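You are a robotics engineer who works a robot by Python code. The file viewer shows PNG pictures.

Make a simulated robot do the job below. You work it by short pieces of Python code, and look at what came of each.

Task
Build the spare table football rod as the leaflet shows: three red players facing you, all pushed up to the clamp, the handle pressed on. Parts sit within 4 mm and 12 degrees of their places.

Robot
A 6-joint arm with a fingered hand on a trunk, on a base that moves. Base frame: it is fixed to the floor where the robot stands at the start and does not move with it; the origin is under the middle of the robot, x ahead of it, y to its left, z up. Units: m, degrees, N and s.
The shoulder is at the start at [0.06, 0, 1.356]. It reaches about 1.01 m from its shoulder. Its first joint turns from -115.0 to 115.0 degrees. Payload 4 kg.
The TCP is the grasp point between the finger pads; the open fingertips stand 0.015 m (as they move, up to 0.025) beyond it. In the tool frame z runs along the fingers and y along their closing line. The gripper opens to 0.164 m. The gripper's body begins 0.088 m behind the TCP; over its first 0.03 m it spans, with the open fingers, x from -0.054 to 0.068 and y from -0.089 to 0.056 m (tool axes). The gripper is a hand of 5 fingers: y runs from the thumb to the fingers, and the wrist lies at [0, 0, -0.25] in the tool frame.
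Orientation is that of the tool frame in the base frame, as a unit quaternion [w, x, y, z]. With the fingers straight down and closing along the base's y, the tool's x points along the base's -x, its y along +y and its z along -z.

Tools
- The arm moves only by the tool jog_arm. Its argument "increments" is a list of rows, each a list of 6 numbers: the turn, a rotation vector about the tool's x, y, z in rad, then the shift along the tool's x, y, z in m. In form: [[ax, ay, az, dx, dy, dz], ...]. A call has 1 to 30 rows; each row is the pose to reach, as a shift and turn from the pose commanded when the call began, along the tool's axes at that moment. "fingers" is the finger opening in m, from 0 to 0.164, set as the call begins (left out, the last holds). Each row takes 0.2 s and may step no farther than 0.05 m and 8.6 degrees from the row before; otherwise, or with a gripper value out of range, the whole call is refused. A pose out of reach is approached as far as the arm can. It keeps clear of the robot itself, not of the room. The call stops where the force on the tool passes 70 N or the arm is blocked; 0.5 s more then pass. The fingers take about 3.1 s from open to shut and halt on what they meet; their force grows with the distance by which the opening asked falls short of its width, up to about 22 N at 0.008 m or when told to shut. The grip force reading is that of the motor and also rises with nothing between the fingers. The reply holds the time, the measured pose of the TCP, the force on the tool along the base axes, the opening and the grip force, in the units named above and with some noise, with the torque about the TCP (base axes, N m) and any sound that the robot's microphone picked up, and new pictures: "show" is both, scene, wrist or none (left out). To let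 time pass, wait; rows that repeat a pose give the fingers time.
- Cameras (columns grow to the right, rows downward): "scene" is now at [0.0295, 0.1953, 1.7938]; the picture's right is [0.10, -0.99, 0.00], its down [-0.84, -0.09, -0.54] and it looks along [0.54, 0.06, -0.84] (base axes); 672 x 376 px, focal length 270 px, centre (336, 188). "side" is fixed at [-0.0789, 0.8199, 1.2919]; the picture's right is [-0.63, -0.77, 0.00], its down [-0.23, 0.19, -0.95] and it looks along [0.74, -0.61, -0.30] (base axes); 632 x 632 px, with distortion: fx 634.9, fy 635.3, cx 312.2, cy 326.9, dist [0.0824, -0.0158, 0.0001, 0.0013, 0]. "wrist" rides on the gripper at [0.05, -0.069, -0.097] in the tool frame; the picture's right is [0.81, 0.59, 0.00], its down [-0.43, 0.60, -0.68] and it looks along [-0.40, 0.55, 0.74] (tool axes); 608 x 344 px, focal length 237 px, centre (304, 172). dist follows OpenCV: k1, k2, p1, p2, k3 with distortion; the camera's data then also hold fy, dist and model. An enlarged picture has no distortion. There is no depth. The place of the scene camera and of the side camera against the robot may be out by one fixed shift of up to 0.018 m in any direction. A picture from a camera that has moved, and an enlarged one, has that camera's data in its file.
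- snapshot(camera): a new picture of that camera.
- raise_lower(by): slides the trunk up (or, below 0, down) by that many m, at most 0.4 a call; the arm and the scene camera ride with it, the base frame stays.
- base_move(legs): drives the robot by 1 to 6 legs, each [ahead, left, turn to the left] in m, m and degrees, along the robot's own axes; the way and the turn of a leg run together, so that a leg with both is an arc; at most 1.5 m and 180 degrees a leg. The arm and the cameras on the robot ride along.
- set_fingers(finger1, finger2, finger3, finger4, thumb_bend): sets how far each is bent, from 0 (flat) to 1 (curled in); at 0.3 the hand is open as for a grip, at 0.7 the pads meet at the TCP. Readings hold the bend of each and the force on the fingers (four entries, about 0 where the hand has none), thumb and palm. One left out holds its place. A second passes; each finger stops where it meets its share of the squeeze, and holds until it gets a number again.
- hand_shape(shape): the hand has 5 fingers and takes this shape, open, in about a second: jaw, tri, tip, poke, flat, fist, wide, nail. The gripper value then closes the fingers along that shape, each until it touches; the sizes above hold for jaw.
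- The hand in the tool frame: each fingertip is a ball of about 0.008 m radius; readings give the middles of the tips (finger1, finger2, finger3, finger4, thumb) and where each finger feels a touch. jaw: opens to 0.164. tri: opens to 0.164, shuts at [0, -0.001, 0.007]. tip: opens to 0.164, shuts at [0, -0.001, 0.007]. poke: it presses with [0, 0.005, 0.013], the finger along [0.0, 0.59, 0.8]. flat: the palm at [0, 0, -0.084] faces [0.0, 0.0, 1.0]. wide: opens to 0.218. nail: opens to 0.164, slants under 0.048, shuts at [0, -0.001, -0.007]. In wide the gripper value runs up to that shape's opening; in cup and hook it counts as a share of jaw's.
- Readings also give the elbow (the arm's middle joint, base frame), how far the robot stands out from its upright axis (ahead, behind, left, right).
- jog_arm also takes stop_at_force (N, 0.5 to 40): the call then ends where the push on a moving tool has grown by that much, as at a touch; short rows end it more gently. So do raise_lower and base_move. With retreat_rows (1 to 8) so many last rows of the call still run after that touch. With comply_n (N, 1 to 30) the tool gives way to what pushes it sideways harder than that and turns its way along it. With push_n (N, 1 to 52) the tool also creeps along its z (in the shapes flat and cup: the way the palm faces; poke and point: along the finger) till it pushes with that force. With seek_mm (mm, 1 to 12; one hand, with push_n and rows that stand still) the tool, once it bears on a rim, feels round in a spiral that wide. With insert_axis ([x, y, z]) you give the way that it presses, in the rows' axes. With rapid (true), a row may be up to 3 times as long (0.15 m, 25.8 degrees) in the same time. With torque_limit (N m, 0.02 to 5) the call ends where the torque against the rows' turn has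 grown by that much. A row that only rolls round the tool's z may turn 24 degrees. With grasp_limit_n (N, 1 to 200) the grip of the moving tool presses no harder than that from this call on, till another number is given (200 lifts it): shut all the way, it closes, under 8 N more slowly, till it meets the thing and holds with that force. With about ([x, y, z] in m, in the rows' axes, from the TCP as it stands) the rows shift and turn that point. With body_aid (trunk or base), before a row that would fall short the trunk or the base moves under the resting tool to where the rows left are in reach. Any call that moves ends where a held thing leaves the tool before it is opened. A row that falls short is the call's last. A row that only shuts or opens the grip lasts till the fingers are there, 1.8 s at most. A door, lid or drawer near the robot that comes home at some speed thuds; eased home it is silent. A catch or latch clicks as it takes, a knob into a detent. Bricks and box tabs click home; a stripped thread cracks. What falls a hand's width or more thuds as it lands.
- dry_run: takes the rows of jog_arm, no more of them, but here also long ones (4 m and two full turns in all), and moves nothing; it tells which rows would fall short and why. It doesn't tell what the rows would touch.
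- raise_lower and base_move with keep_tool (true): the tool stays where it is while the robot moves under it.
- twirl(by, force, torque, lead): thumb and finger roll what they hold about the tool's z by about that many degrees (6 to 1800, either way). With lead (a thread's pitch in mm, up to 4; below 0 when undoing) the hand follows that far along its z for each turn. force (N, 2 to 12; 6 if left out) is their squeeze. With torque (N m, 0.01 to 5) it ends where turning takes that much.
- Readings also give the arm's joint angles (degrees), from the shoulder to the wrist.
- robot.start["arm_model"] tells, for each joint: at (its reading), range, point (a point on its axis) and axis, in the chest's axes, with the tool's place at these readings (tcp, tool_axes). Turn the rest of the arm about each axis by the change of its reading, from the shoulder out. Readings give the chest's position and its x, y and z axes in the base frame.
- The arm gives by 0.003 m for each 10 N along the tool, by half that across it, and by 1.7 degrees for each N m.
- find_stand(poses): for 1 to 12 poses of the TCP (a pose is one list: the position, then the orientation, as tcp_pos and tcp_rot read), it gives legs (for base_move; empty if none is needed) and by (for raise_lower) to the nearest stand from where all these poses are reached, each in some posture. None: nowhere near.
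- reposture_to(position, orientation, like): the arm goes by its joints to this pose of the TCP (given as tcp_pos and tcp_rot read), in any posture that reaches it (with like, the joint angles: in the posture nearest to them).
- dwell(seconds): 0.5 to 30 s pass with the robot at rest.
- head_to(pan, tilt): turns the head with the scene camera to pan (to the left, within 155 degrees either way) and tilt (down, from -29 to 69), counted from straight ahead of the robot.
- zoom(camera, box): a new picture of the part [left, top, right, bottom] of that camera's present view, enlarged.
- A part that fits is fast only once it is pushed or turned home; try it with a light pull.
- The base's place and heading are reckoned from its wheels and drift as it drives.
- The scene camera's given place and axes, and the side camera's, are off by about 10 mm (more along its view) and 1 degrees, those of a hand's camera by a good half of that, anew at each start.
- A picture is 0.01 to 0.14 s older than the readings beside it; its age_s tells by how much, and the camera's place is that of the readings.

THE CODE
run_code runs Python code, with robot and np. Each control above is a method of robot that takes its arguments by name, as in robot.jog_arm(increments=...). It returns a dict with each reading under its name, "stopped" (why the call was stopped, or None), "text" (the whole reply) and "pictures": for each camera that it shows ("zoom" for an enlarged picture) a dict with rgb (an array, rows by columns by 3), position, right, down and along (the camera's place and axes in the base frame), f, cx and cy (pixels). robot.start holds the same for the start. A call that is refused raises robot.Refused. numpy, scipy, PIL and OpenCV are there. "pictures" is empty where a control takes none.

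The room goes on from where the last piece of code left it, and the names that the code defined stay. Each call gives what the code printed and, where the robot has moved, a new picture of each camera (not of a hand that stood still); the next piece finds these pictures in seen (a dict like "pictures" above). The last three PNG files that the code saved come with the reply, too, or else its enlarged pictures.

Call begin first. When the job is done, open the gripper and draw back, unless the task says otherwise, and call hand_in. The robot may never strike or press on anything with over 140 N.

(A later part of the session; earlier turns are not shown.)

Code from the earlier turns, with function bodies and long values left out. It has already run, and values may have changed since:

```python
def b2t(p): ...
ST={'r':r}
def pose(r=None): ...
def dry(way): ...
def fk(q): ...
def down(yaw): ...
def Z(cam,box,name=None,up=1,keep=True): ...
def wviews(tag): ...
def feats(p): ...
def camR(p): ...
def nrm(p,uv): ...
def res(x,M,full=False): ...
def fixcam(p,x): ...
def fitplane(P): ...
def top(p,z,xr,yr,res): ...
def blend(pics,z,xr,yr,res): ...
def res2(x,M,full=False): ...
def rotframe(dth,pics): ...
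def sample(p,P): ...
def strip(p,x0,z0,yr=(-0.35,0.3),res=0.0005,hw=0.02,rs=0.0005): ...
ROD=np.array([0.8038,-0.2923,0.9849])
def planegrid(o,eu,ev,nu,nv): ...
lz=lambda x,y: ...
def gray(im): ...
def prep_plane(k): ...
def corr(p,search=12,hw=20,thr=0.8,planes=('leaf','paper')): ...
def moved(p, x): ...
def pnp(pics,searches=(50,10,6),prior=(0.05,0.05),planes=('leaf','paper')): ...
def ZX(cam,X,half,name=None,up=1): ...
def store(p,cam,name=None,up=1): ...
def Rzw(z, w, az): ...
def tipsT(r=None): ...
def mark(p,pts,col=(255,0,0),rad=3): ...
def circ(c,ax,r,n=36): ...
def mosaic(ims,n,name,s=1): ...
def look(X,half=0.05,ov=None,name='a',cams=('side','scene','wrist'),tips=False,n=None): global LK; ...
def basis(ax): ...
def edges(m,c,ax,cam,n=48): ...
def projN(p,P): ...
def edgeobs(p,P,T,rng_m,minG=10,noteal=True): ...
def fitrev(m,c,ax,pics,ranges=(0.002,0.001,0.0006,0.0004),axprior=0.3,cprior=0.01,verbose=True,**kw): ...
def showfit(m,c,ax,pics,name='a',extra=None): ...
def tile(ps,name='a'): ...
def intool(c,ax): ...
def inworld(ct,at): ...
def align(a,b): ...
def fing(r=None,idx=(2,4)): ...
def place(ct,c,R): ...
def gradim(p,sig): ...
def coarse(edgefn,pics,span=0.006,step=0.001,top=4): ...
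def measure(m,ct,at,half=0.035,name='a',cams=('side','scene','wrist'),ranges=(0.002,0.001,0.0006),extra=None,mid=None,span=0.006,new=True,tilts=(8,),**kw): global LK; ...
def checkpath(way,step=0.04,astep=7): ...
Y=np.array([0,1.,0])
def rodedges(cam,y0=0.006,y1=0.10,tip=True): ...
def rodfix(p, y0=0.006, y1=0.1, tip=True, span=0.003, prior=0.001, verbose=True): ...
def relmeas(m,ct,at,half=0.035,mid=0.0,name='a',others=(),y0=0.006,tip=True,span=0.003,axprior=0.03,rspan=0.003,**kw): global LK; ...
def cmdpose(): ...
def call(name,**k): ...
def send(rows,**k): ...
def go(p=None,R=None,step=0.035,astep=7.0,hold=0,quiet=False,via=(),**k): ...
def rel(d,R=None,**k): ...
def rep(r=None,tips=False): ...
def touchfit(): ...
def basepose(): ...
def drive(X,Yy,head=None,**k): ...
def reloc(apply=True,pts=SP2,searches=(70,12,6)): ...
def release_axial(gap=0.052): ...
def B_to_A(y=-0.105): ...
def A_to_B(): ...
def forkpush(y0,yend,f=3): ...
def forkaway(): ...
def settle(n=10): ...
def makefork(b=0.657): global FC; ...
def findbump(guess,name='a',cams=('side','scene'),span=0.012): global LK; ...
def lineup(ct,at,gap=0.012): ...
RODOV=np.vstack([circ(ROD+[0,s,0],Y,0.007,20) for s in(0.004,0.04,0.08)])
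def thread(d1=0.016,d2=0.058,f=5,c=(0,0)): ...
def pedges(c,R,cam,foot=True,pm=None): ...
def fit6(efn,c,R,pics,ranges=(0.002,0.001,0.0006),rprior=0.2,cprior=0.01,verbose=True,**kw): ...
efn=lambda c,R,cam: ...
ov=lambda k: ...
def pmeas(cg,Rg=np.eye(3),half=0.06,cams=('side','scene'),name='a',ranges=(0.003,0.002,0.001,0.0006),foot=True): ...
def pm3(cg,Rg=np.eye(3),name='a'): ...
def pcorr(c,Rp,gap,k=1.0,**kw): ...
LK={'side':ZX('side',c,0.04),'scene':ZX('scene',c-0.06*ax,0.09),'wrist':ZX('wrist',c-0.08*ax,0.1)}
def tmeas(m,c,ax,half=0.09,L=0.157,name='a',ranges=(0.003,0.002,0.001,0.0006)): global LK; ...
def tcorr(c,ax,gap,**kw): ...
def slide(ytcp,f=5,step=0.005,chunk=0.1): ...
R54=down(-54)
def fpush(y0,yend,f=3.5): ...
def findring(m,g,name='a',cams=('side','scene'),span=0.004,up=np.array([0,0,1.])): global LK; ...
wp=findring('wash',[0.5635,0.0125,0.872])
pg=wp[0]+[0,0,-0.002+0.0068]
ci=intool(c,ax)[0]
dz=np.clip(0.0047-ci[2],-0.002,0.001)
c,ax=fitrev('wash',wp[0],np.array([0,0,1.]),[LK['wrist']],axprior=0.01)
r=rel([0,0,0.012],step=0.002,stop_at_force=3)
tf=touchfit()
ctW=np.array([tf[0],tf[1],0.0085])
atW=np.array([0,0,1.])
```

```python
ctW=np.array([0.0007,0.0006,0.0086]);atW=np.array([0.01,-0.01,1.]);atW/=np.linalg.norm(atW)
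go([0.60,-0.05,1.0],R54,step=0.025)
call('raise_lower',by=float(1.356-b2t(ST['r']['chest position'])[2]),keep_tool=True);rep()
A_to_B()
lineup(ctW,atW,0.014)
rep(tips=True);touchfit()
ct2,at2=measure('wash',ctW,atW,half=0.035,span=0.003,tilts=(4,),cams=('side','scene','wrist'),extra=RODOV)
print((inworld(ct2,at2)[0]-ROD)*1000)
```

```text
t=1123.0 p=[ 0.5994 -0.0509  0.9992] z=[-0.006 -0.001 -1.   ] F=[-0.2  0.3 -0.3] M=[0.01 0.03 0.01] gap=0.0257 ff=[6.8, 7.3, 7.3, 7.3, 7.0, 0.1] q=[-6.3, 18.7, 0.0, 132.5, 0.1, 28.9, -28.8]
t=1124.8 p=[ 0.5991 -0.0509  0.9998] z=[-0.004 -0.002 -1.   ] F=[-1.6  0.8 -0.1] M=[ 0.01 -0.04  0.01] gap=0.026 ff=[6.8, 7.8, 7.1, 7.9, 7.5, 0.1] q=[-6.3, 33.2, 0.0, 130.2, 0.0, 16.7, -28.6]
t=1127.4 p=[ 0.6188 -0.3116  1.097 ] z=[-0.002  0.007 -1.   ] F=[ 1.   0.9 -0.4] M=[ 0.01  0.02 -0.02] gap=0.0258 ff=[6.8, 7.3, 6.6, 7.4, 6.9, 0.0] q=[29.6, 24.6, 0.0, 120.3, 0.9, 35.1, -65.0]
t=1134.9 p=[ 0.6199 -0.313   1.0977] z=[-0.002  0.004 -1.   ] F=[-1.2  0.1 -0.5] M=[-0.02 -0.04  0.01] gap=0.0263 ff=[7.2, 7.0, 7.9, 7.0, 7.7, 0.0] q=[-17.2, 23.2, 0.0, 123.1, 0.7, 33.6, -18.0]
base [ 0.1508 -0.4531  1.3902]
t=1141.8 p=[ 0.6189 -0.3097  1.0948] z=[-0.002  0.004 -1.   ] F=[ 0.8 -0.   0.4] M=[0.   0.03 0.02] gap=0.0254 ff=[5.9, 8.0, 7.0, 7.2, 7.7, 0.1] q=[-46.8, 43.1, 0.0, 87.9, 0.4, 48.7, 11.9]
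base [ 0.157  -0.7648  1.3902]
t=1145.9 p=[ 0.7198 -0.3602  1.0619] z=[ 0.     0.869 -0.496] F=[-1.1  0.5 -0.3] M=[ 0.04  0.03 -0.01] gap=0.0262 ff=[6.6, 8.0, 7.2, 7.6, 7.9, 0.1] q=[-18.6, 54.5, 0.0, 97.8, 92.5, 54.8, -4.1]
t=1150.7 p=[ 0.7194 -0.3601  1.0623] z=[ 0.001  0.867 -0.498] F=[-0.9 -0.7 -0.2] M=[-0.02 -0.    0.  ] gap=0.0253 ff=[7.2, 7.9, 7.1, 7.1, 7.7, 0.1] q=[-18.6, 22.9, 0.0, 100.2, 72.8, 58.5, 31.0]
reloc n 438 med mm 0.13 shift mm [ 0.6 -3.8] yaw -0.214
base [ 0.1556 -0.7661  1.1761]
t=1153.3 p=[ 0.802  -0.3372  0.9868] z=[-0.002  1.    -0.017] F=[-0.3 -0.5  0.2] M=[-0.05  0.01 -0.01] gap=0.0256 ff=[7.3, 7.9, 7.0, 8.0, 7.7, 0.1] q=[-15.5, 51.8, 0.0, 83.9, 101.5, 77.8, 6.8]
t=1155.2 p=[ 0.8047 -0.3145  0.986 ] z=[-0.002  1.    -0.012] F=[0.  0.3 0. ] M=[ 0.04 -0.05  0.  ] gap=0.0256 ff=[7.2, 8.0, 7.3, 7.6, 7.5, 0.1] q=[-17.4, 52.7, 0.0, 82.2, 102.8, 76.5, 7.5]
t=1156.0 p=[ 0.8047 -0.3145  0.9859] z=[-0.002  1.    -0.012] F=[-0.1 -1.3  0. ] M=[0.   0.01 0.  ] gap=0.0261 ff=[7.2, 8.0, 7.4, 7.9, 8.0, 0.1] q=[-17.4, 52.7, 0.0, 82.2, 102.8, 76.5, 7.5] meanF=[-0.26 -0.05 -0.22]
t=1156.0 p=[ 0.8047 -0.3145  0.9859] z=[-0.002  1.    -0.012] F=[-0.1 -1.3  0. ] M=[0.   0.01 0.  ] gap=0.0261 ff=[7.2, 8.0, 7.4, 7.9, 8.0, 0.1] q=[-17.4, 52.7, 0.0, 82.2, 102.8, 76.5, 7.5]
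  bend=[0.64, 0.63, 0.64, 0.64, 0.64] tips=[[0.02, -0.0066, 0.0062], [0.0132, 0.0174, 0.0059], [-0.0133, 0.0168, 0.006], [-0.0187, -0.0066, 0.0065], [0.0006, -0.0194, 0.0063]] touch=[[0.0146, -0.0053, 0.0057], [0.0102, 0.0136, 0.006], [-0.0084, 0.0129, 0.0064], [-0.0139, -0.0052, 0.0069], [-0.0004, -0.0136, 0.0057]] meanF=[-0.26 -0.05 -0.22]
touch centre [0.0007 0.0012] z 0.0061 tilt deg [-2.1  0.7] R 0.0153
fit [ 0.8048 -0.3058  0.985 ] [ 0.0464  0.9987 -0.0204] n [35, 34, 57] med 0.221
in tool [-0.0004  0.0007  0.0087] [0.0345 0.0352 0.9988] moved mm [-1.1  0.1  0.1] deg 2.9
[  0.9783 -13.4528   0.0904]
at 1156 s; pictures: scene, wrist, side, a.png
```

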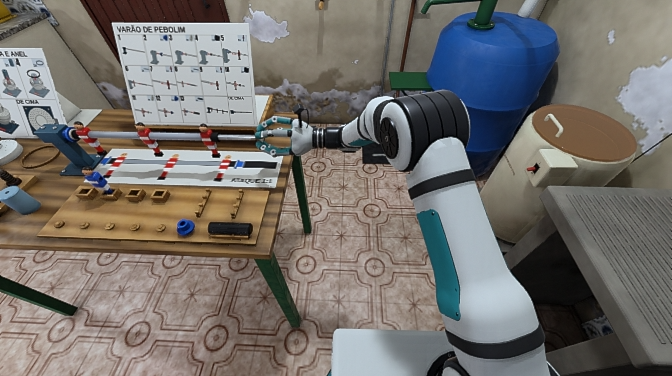

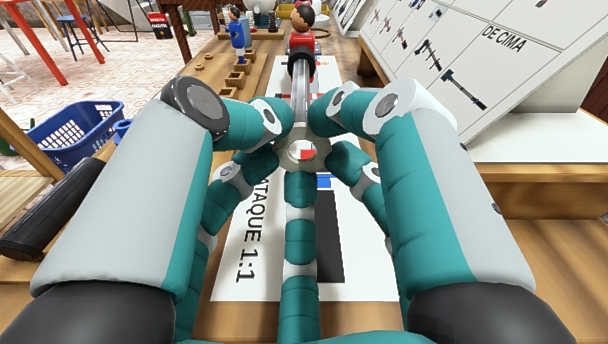

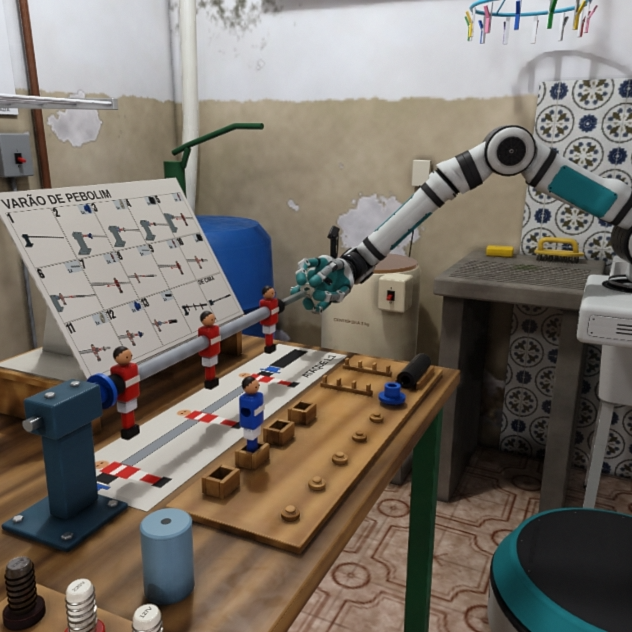

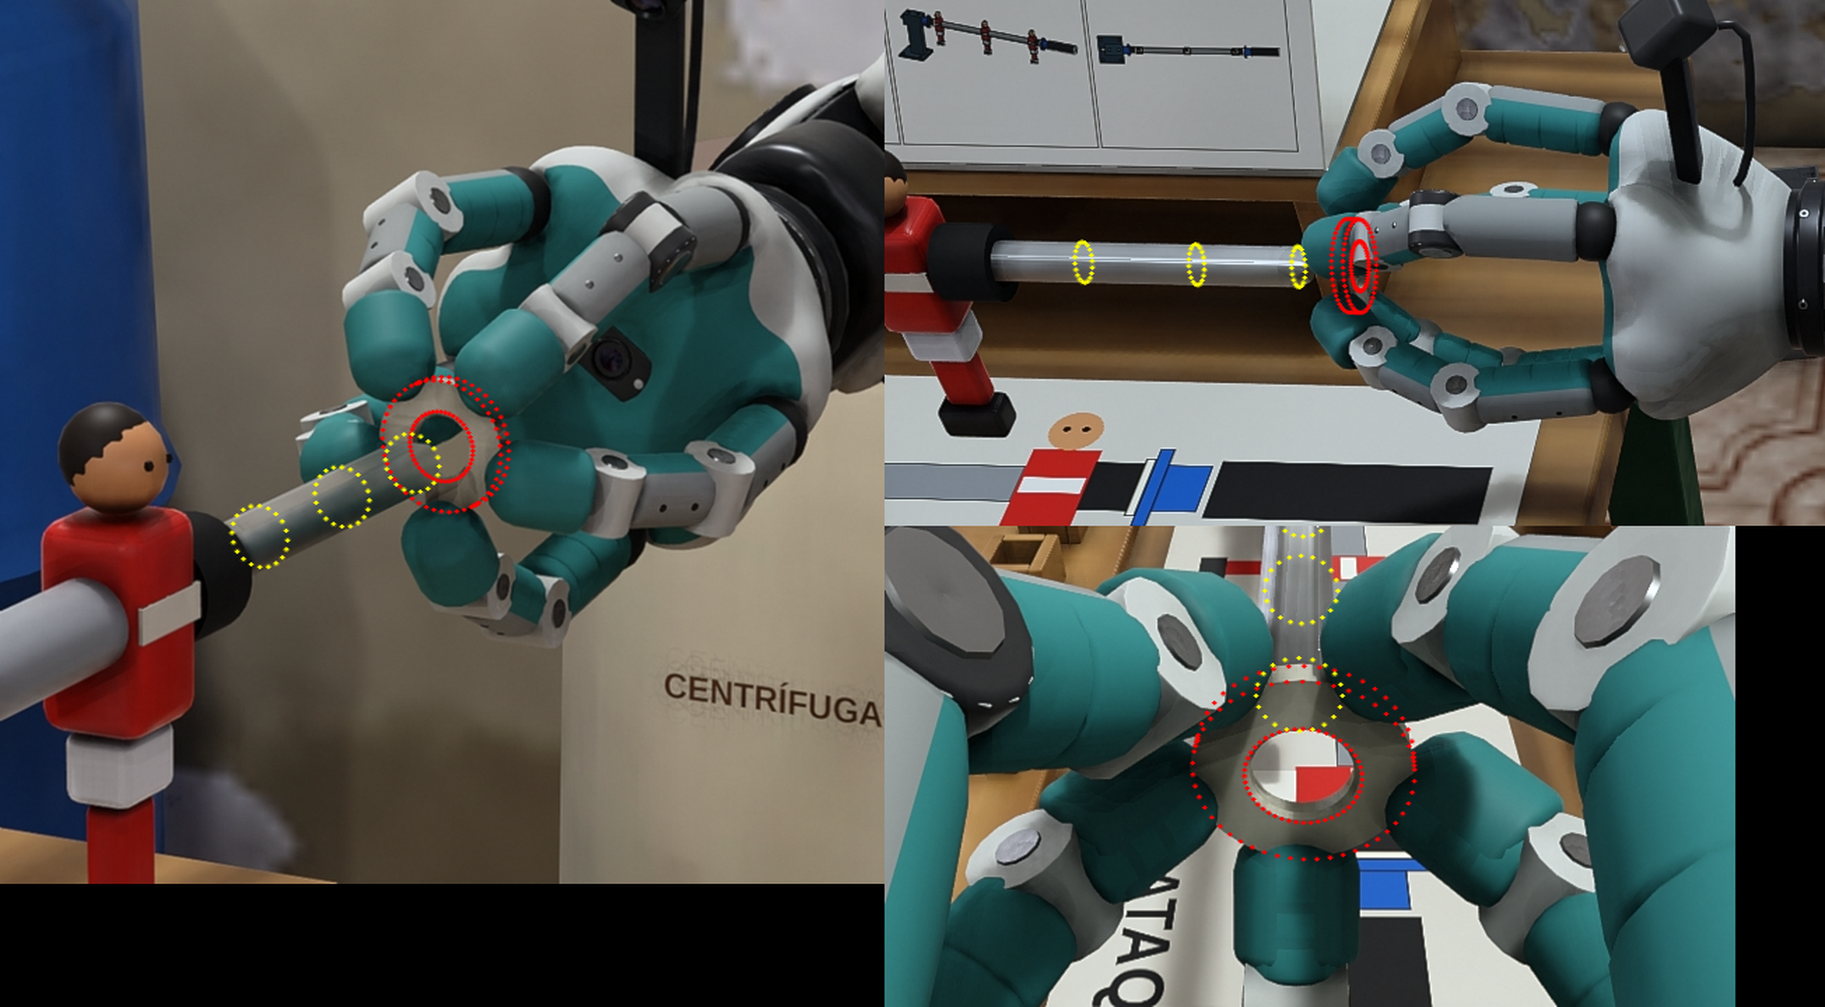

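```python
rel([-0.001,0.005,0],step=0.002,stop_at_force=3)
r=rel([0,0.02,0],step=0.0015,stop_at_force=4)
if not r['stopped']:
    r=slide(-0.219,step=0.004,f=4)
rep(tips=True)
look(pose()[0],0.07)
```

```text
t=1157.1 p=[ 0.8026 -0.3095  0.9855] z=[-0.002  1.    -0.012] F=[ 0.4 -0.2  0.2] M=[-0.02  0.01 -0.01] gap=0.0261 ff=[7.1, 8.0, 7.4, 7.8, 8.0, 0.1] q=[-17.8, 52.8, 0.0, 82.0, 103.1, 76.1, 7.5]
t=1160.4 p=[ 0.8026 -0.2905  0.9862] z=[-0.005  1.    -0.013] F=[-1.  -1.1 -0.9] M=[0.02 0.   0.  ] gap=0.0265 ff=[6.5, 7.3, 7.6, 7.7, 7.7, 0.0] q=[-19.5, 53.7, 0.0, 80.2, 104.1, 74.8, 8.1]
t=1164.6 p=[ 0.8028 -0.2197  0.9839] z=[-0.002  1.    -0.012] F=[-0.5  0.1  1.5] M=[ 0.03 -0.01  0.02] gap=0.0265 ff=[6.8, 7.9, 7.0, 7.3, 7.9, 0.1] q=[-25.3, 57.8, 0.0, 72.2, 107.2, 69.6, 10.8] meanF=[-0.51 -0.05 -0.27]
t=1164.6 p=[ 0.8028 -0.2197  0.9839] z=[-0.002  1.    -0.012] F=[-0.5  0.1  1.5] M=[ 0.03 -0.01  0.02] gap=0.0265 ff=[6.8, 7.9, 7.0, 7.3, 7.9, 0.1] q=[-25.3, 57.8, 0.0, 72.2, 107.2, 69.6, 10.8]
  bend=[0.64, 0.64, 0.64, 0.64, 0.64] tips=[[0.0198, -0.0066, 0.0056], [0.0128, 0.0161, 0.0066], [-0.0116, 0.0166, 0.006], [-0.0187, -0.0066, 0.0065], [0.0006, -0.0194, 0.0063]] touch=[[0.0146, -0.0045, 0.0064], [0.0095, 0.0133, 0.0051], [-0.0093, 0.0117, 0.0057], [-0.014, -0.0049, 0.0068], [-0.0008, -0.0153, 0.0063]] meanF=[-0.51 -0.05 -0.27]
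at 1165 s; pictures: scene, wrist, side, a.png
```

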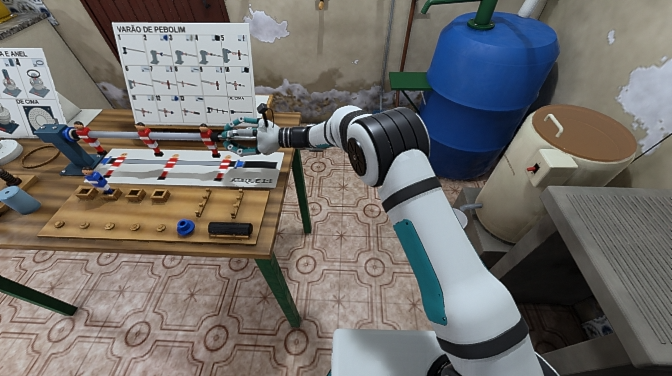

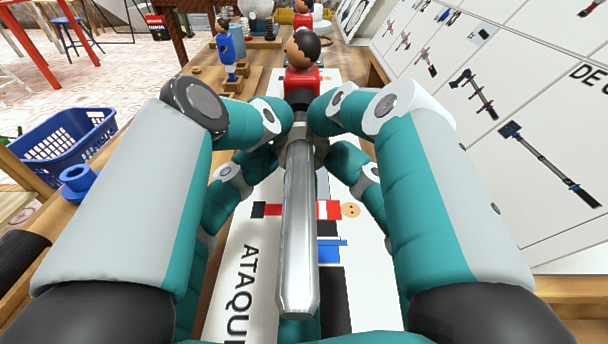

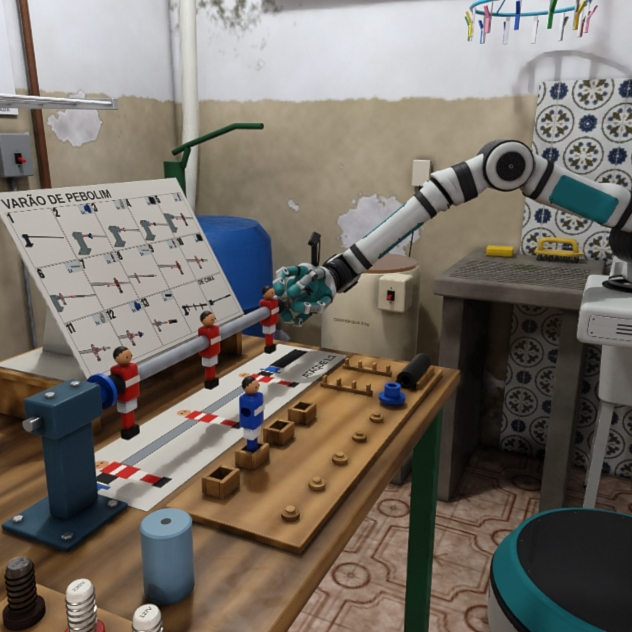

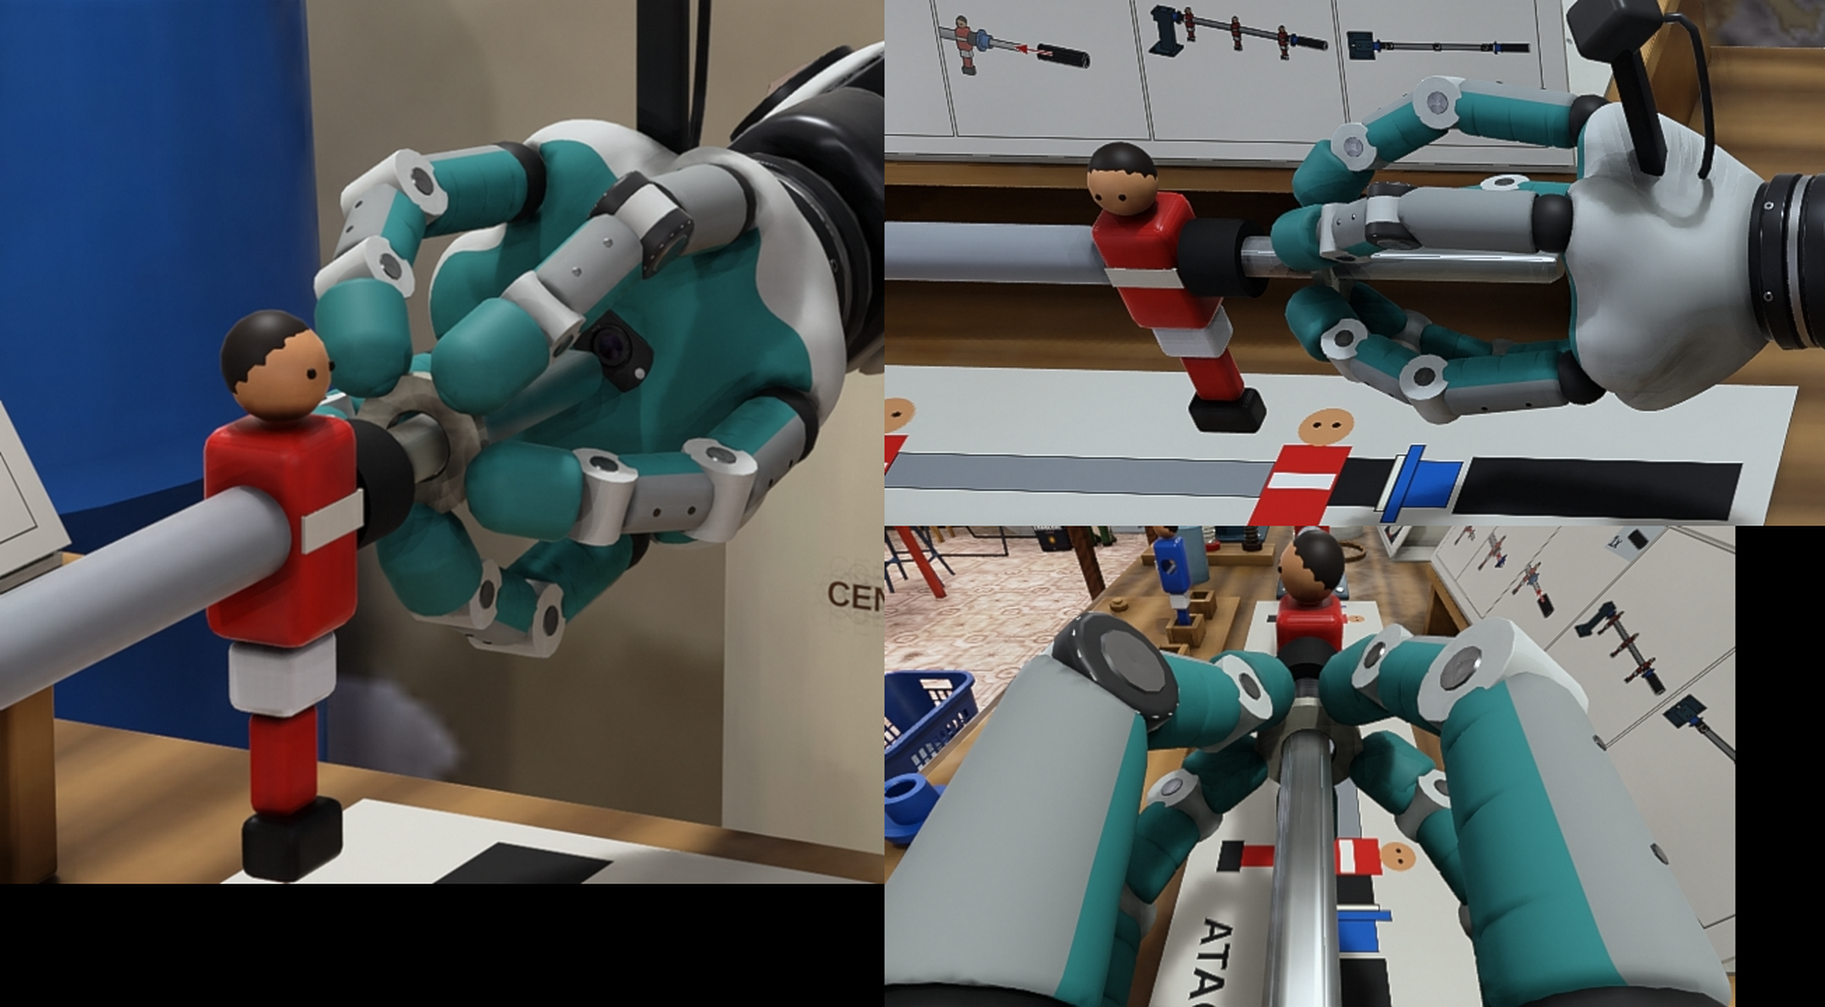

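```python
release_axial(0.05)
if not ST['r']['stopped']:
    B_to_A()
    makefork(0.657)
look([0.8038,-0.2,0.985],0.07,cams=('side','scene'))
c,ax=fitrev('wash',[0.8038,-0.211,0.984],Y,[LK['side'],LK['scene']],axprior=0.2,minG=6)
```

```text
t=1166.7 p=[ 0.8031 -0.2196  0.9841] z=[-0.002  1.    -0.012] F=[ 0.7 -1.2 -0.4] M=[ 0.    0.   -0.01] gap=0.0499 ff=[0.1, 0.0, 0.0, 0.0, 0.1, 0.1] q=[-25.3, 57.8, 0.0, 72.2, 107.2, 69.5, 10.9] meanF=[-0.38  0.05  0.14]
t=1167.5 p=[ 0.8031 -0.2196  0.9841] z=[-0.002  1.    -0.012] F=[ 0.   0.  -1.2] M=[ 0.04 -0.02  0.01] gap=0.0499 ff=[0.1, 0.1, 0.0, 0.0, 0.1, 0.1] q=[-25.3, 57.8, 0.0, 72.2, 107.2, 69.5, 10.9] meanF=[ 0.33 -0.11 -0.05]
t=1172.7 p=[ 0.8031 -0.3348  0.987 ] z=[-0.002  1.    -0.012] F=[ 0.5  0.1 -0.8] M=[ 0.01  0.   -0.04] gap=0.0499 ff=[0.0, 0.1, 0.1, 0.1, 0.0, 0.0] q=[-15.6, 51.8, 0.0, 84.0, 101.7, 77.8, 6.9]
t=1174.2 p=[ 0.7203 -0.3602  1.0701] z=[ 0.001  0.864 -0.504] F=[ 0.  -0.4 -0.3] M=[-0.02 -0.05  0.01] gap=0.0498 ff=[0.0, 0.0, 0.1, 0.1, 0.1, 0.0] q=[-19.0, 22.7, 0.0, 99.0, 71.6, 58.7, 33.3]
t=1179.1 p=[ 0.7202 -0.3597  1.0696] z=[-0.004  0.865 -0.502] F=[ 0.1 -0.7  1. ] M=[0.06 0.01 0.03] gap=0.0498 ff=[0.0, 0.1, 0.0, 0.1, 0.0, 0.1] q=[-19.0, 53.6, 0.0, 97.5, 91.4, 54.5, -2.1]
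t=1183.3 p=[ 0.62   -0.3096  1.1011] z=[-0.003 -0.    -1.   ] F=[ 0.6 -0.1 -0.1] M=[-0.02 -0.04  0.02] gap=0.0498 ff=[0.0, 0.0, 0.0, 0.0, 0.0, 0.1] q=[-47.0, 43.4, 0.0, 86.7, 0.1, 49.8, 12.2]
t=1190.3 p=[ 0.6221 -0.3113  1.1016] z=[-0.004  0.001 -1.   ] F=[-0.3  0.4  0.2] M=[-0.03  0.    0.  ] gap=0.0498 ff=[0.0, 0.1, 0.0, 0.0, 0.0, 0.1] q=[-17.1, 22.7, 0.0, 123.2, 0.1, 34.2, -17.7]
base [ 0.15   -0.4487  1.2761]
t=1197.7 p=[ 0.6247 -0.3157  1.1011] z=[-0.003  0.003 -1.   ] F=[ 0.2 -0.3  0.6] M=[-0.02 -0.02 -0.01] gap=0.0498 ff=[0.1, 0.0, 0.0, 0.1, 0.1, 0.1] q=[29.0, 24.0, 0.0, 120.6, 0.3, 35.3, -63.9]
base [ 0.1637 -0.1124  1.4761]
reloc n 490 med mm 0.03 shift mm [-3.5  1. ] yaw -0.129
base [ 0.1604 -0.1102  1.3469]
fork [-0.0057 -0.0008  0.0073] 0.0367 [0.36, 0.36, 0.65, 1.0, 0.65]
fit [ 0.8038 -0.2099  0.9838] [ 0.0132  0.9998 -0.0112] n [103, 112] med 0.12
at 1216 s; pictures: scene, wrist, side, a.png
```

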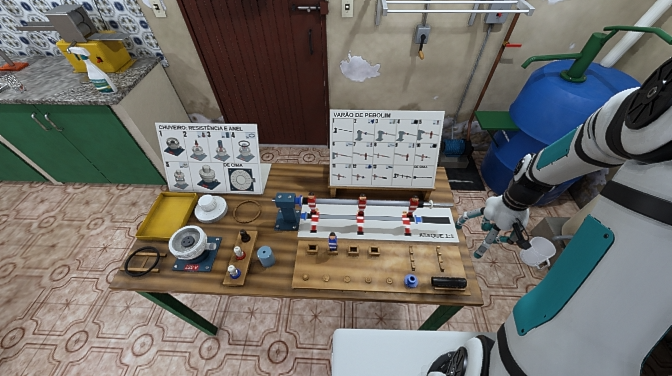

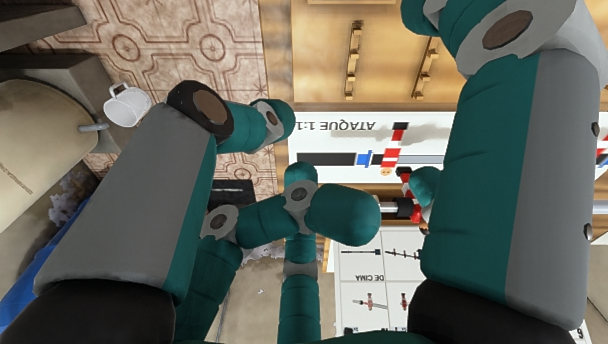

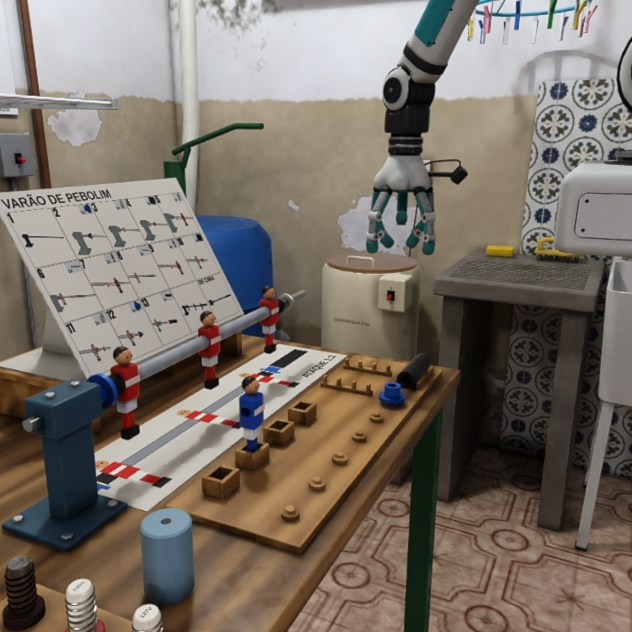

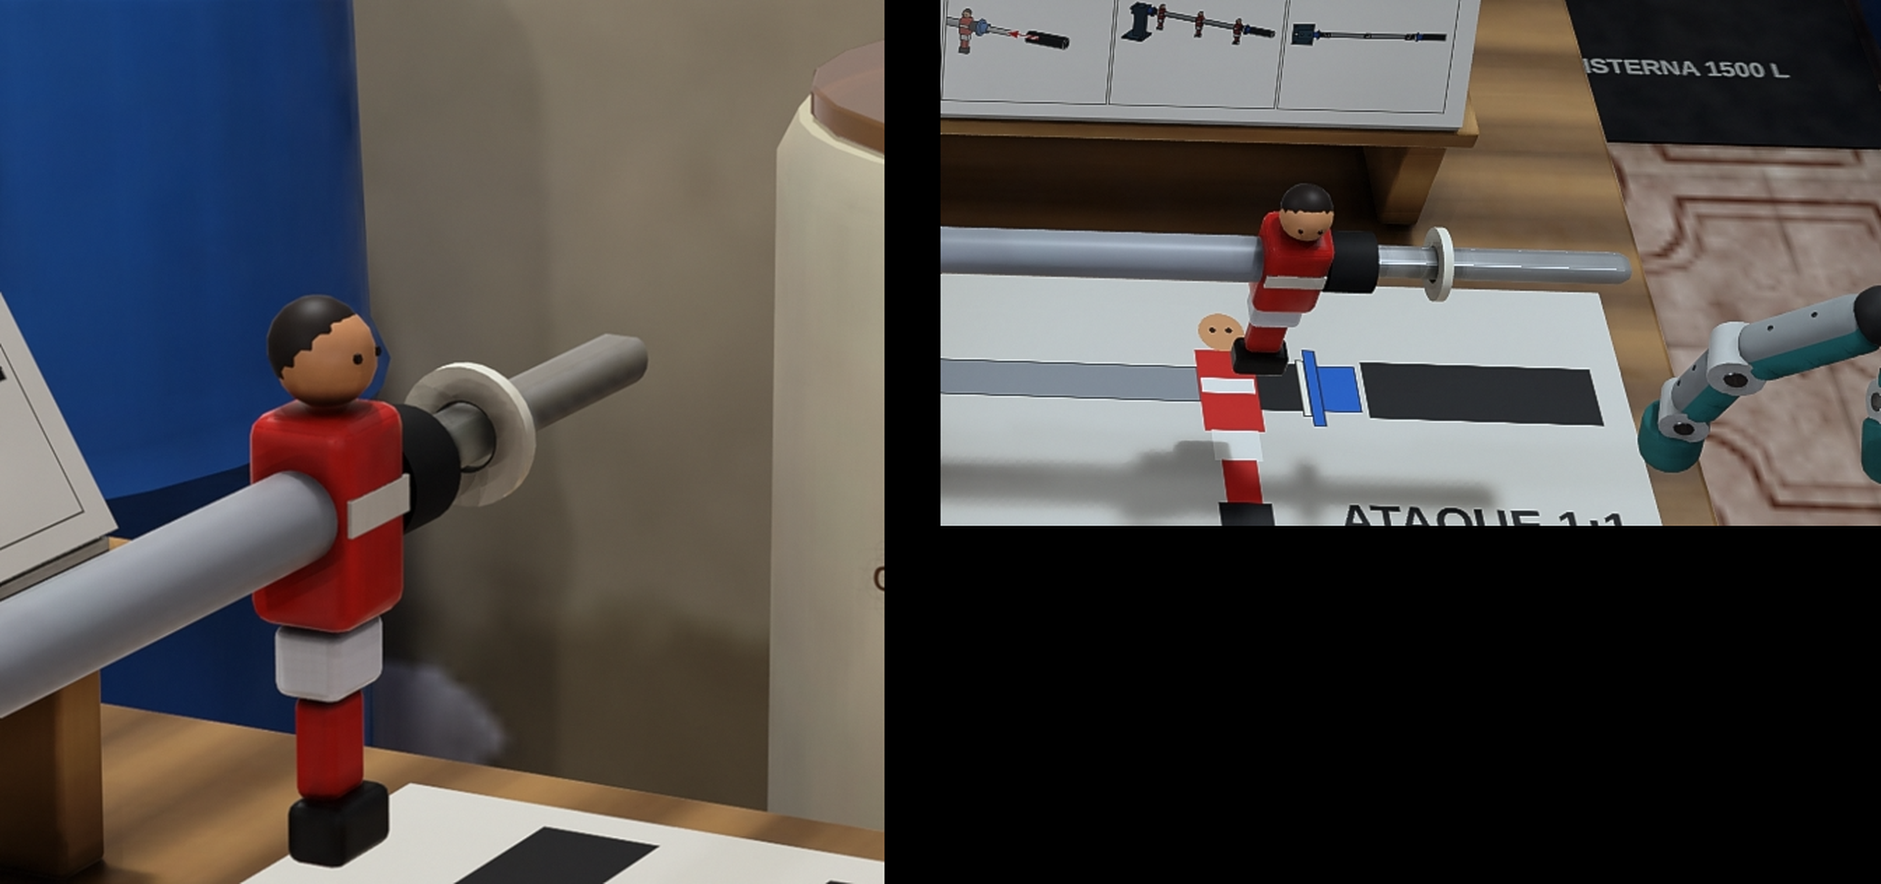

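```python
call('set_fingers',thumb_bend=0.664,finger3=0.664);settle()
t=np.array(ST['r']['fingertips']);FC=(t[2]+t[4])/2;d=np.linalg.norm(t[2]-t[4]);print(FC,d)
if 0.0295<d<0.036:
    r=fpush(-0.24,-0.1873-0.007)
look([0.8038,-0.185,0.995],0.06)
```

```text
[-0.0052 -0.001   0.0063] 0.030617152055669707
t=1219.5 p=[ 0.8001 -0.2367  1.0875] z=[-0.003  0.253 -0.967] F=[ 0.5 -0.7  0.4] M=[ 0.04 -0.02  0.01] gap=0.0594 ff=[0.1, 0.1, 0.1, 0.1, 0.1, 0.0] q=[19.8, 45.4, 0.0, 86.5, 17.4, 54.0, -47.8]
t=1220.8 p=[ 0.8018 -0.2359  1.0221] z=[-0.002  0.255 -0.967] F=[0.  0.  0.5] M=[ 0.05 -0.02 -0.03] gap=0.0594 ff=[0.0, 0.0, 0.1, 0.1, 0.1, 0.0] q=[19.8, 52.5, 0.0, 84.8, 18.9, 48.8, -50.1]
t=1222.7 p=[ 0.8034 -0.2364  0.9927] z=[-0.002  0.255 -0.967] F=[ 0.1 -0.7  0. ] M=[-0.    0.02  0.03] gap=0.0594 ff=[0.0, 0.0, 0.0, 0.0, 0.1, 0.0] q=[19.8, 56.0, 0.0, 83.3, 19.4, 46.9, -50.9]
t=1224.9 p=[ 0.8038 -0.2035  0.9935] z=[-0.     0.26  -0.966] F=[0.7 0.9 0.6] M=[0.   0.01 0.  ] gap=0.0594 ff=[0.1, 0.0, 0.0, 0.0, 0.1, 0.0] q=[16.9, 54.9, 0.0, 85.6, 20.9, 45.3, -49.0]
t=1227.7 p=[ 0.8024 -0.1902  0.9925] z=[-0.     0.26  -0.966] F=[-0.5 -2.5  0.1] M=[-0.03  0.03  0.01] gap=0.0591 ff=[0.1, 0.1, 2.1, 0.0, 1.1, 0.0] q=[15.8, 54.5, 0.0, 86.4, 21.2, 44.6, -48.2]
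  STOPPED: stopped in row 11: the force on the tool changed by as much as was asked; the commanded pose now lies on the row's line, as far along as the tool got
  stopped in row 11: the force on the tool changed by as much as was asked; the commanded pose now lies on the row's line, as far along as the tool got
fork at [ 0.803  -0.1936  0.9851]
at 1228 s; pictures: scene, wrist, side, a.png
```

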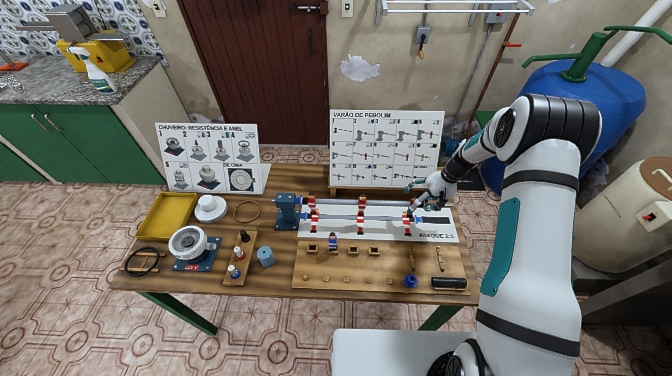

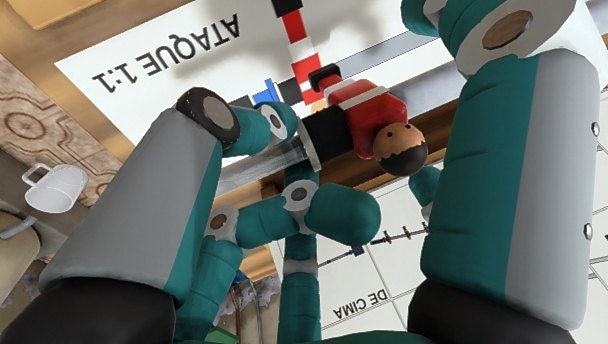

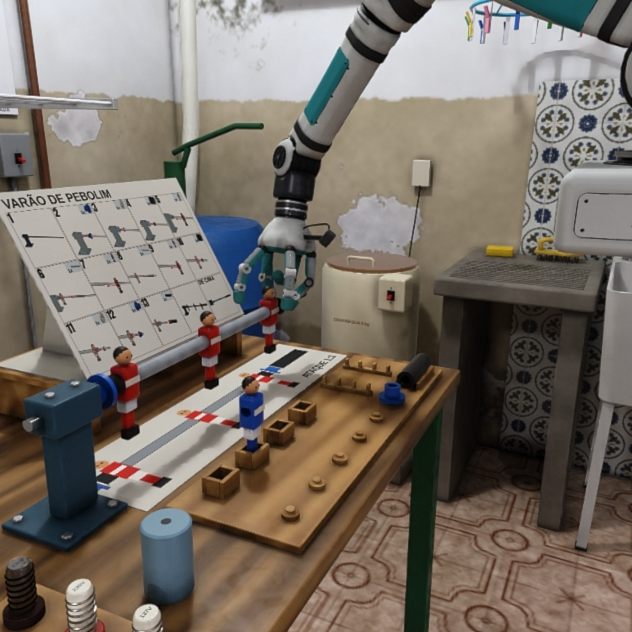

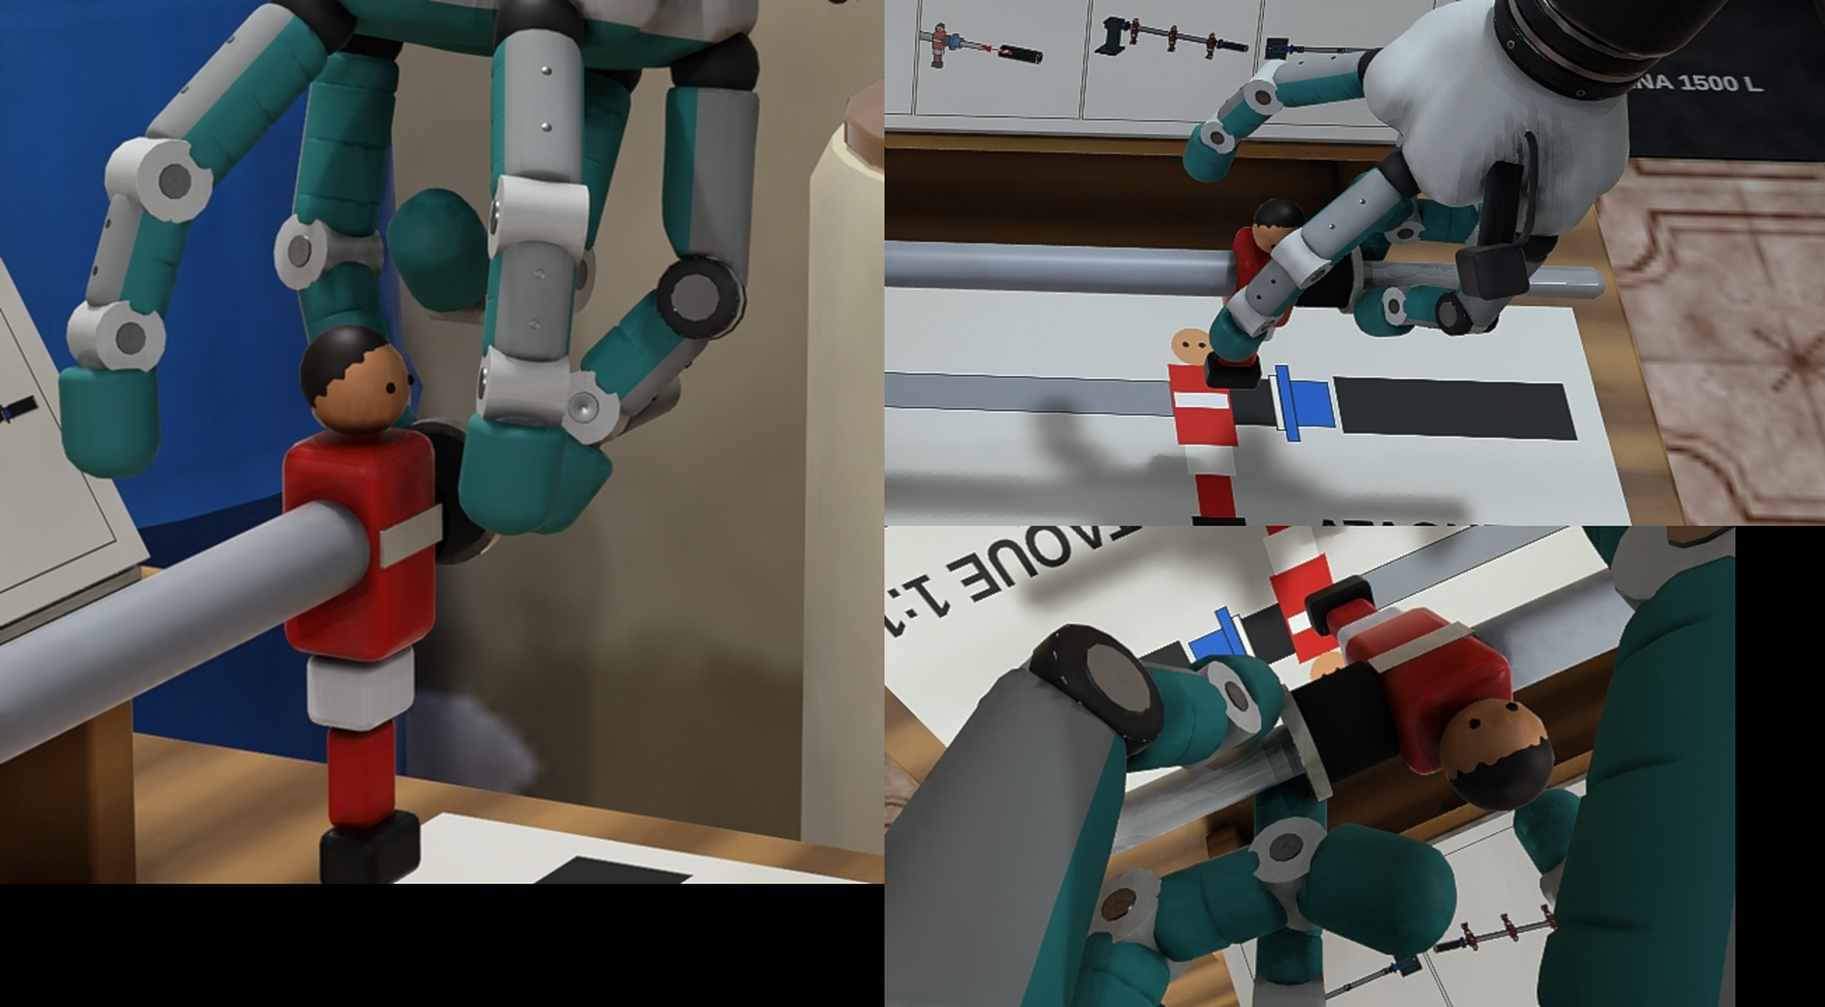

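```python
forkaway()
go([0.66,-0.25,1.05],R54)
call('hand_shape',shape='jaw');settle()
go(hold=2,fingers=0.044);settle()
kp=findring('bear',[0.5635,-0.1315,0.892],name='b')
go([0.60,-0.13,0.98],R54)
call('raise_lower',by=-0.09,keep_tool=True);rep()
pg=kp[0]+[0,0,0.0015]
checkpath([(pg+[0,0,0.06],R54),(pg,R54)],step=0.01)
go(pg+[0,0,0.06],R54,step=0.025)
go(pg+[0,0,0.025],R54,step=0.012)
r=go(pg,R54,step=0.003,stop_at_force=2.5);call('dwell',seconds=0.6);rep(tips=True)
print(pg,tipsT().mean(0))
look(kp[0]-[0,0,0.008],0.045,tips=True)
```

```text
t=1228.8 p=[ 0.8039 -0.192   0.9916] z=[ 0.001  0.261 -0.965] F=[ 0.3 -0.   0.7] M=[ 0.   -0.01  0.01] gap=0.0591 ff=[0.0, 0.1, 0.3, 0.0, 0.0, 0.0] q=[16.0, 54.5, 0.0, 86.5, 21.3, 44.6, -48.5]
  STOPPED: stopped in row 3: the held thing left the tool; the commanded pose is now the measured one
  stopped in row 3: the held thing left the tool; the commanded pose is now the measured one
t=1231.3 p=[ 0.8007 -0.2018  1.0831] z=[ 0.001  0.261 -0.965] F=[-0.4 -0.1 -0.8] M=[-0.    0.01 -0.02] gap=0.0591 ff=[0.0, 0.0, 0.0, 0.0, 0.0, 0.1] q=[17.0, 44.7, 0.0, 88.9, 18.8, 51.8, -45.9]
t=1232.8 p=[ 0.6602 -0.2518  1.0508] z=[ 0.001  0.004 -1.   ] F=[ 0.   0.8 -0.5] M=[-0.03  0.03 -0.03] gap=0.0591 ff=[0.0, 0.0, 0.1, 0.0, 0.1, 0.0] q=[19.9, 31.9, 0.0, 118.0, 0.8, 29.9, -55.2]
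t=1239.0 p=[ 0.6606 -0.251   1.0507] z=[-0.     0.003 -1.   ] F=[ 0.3  0.9 -0.7] M=[-0.    0.02 -0.01] gap=0.044 ff=[0.1, 0.0, 0.0, 0.1, 0.1, 0.1] q=[19.8, 31.9, 0.0, 117.9, 0.6, 30.0, -54.9] meanF=[-0.06  0.01 -0.16]
fit [ 0.5635 -0.1322  0.8914] [ 0.0003 -0.0012  1.    ] n [205, 206] med 0.108
t=1242.3 p=[ 0.5997 -0.1303  0.9798] z=[-0.004 -0.002 -1.   ] F=[-0.2 -0.  -0.3] M=[-0.04 -0.01  0.  ] gap=0.0436 ff=[0.1, 0.1, 0.0, 0.0, 0.1, 0.0] q=[4.9, 36.2, 0.0, 130.0, -0.4, 13.7, -39.3]
t=1244.4 p=[ 0.5993 -0.1302  0.98  ] z=[-0.004 -0.002 -1.   ] F=[-0.8 -0.8 -0.1] M=[-0.03 -0.05  0.02] gap=0.0436 ff=[0.1, 0.0, 0.0, 0.0, 0.1, 0.0] q=[4.8, 21.0, 0.0, 133.1, -0.2, 25.7, -39.5]
min [  5.   21.7   0.  134.   -0.2   9.9 -40.5] max [  5.6  34.1   0.  138.5   0.2  24.3 -39.6] maxstep [0.2 1.7 0.  1.2 0.1 1.5 0.2]
t=1245.2 p=[ 0.5623 -0.1328  0.9537] z=[ 0.004 -0.001 -1.   ] F=[ 0.1 -0.8 -0.2] M=[ 0.01 -0.03  0.02] gap=0.0436 ff=[0.0, 0.0, 0.0, 0.0, 0.0, 0.1] q=[5.6, 22.2, 0.0, 139.1, -0.1, 18.1, -40.4]
t=1246.2 p=[ 0.5635 -0.1314  0.9179] z=[ 0.002 -0.001 -1.   ] F=[-0.5  0.   0.7] M=[-0.    0.01  0.  ] gap=0.0436 ff=[0.0, 0.0, 0.0, 0.0, 0.0, 0.1] q=[5.4, 29.0, 0.0, 137.5, -0.3, 13.0, -40.1]
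t=1248.4 p=[ 0.5638 -0.1304  0.8933] z=[ 0.003 -0.003 -1.   ] F=[ 0.5 -0.7  0.1] M=[-0.03  0.01 -0.01] gap=0.0436 ff=[0.1, 0.1, 0.0, 0.0, 0.0, 0.0] q=[5.5, 33.6, 0.0, 136.2, -0.4, 9.6, -40.0]
t=1249.0 p=[ 0.5638 -0.1304  0.8934] z=[ 0.003 -0.003 -1.   ] F=[ 0.3  0.2 -0.1] M=[0.03 0.03 0.03] gap=0.0436 ff=[0.1, 0.0, 0.1, 0.0, 0.0, 0.0] q=[5.5, 33.6, 0.0, 136.2, -0.4, 9.6, -40.0]
  bend=[0.59, 0.59, 0.59, 0.59, 0.59] tips=[[0.0289, -0.0092, 0.0075], [0.0178, 0.0235, 0.0066], [-0.0174, 0.024, 0.006], [-0.0284, -0.0087, 0.0063], [-0.0001, -0.03, 0.0066]] touch=None meanF=[-0.48  0.01 -0.32]
[ 0.5635 -0.1322  0.8929] [ 0.5637 -0.1304  0.8868]
at 1249 s; pictures: scene, wrist, side, b.png, a.png
```

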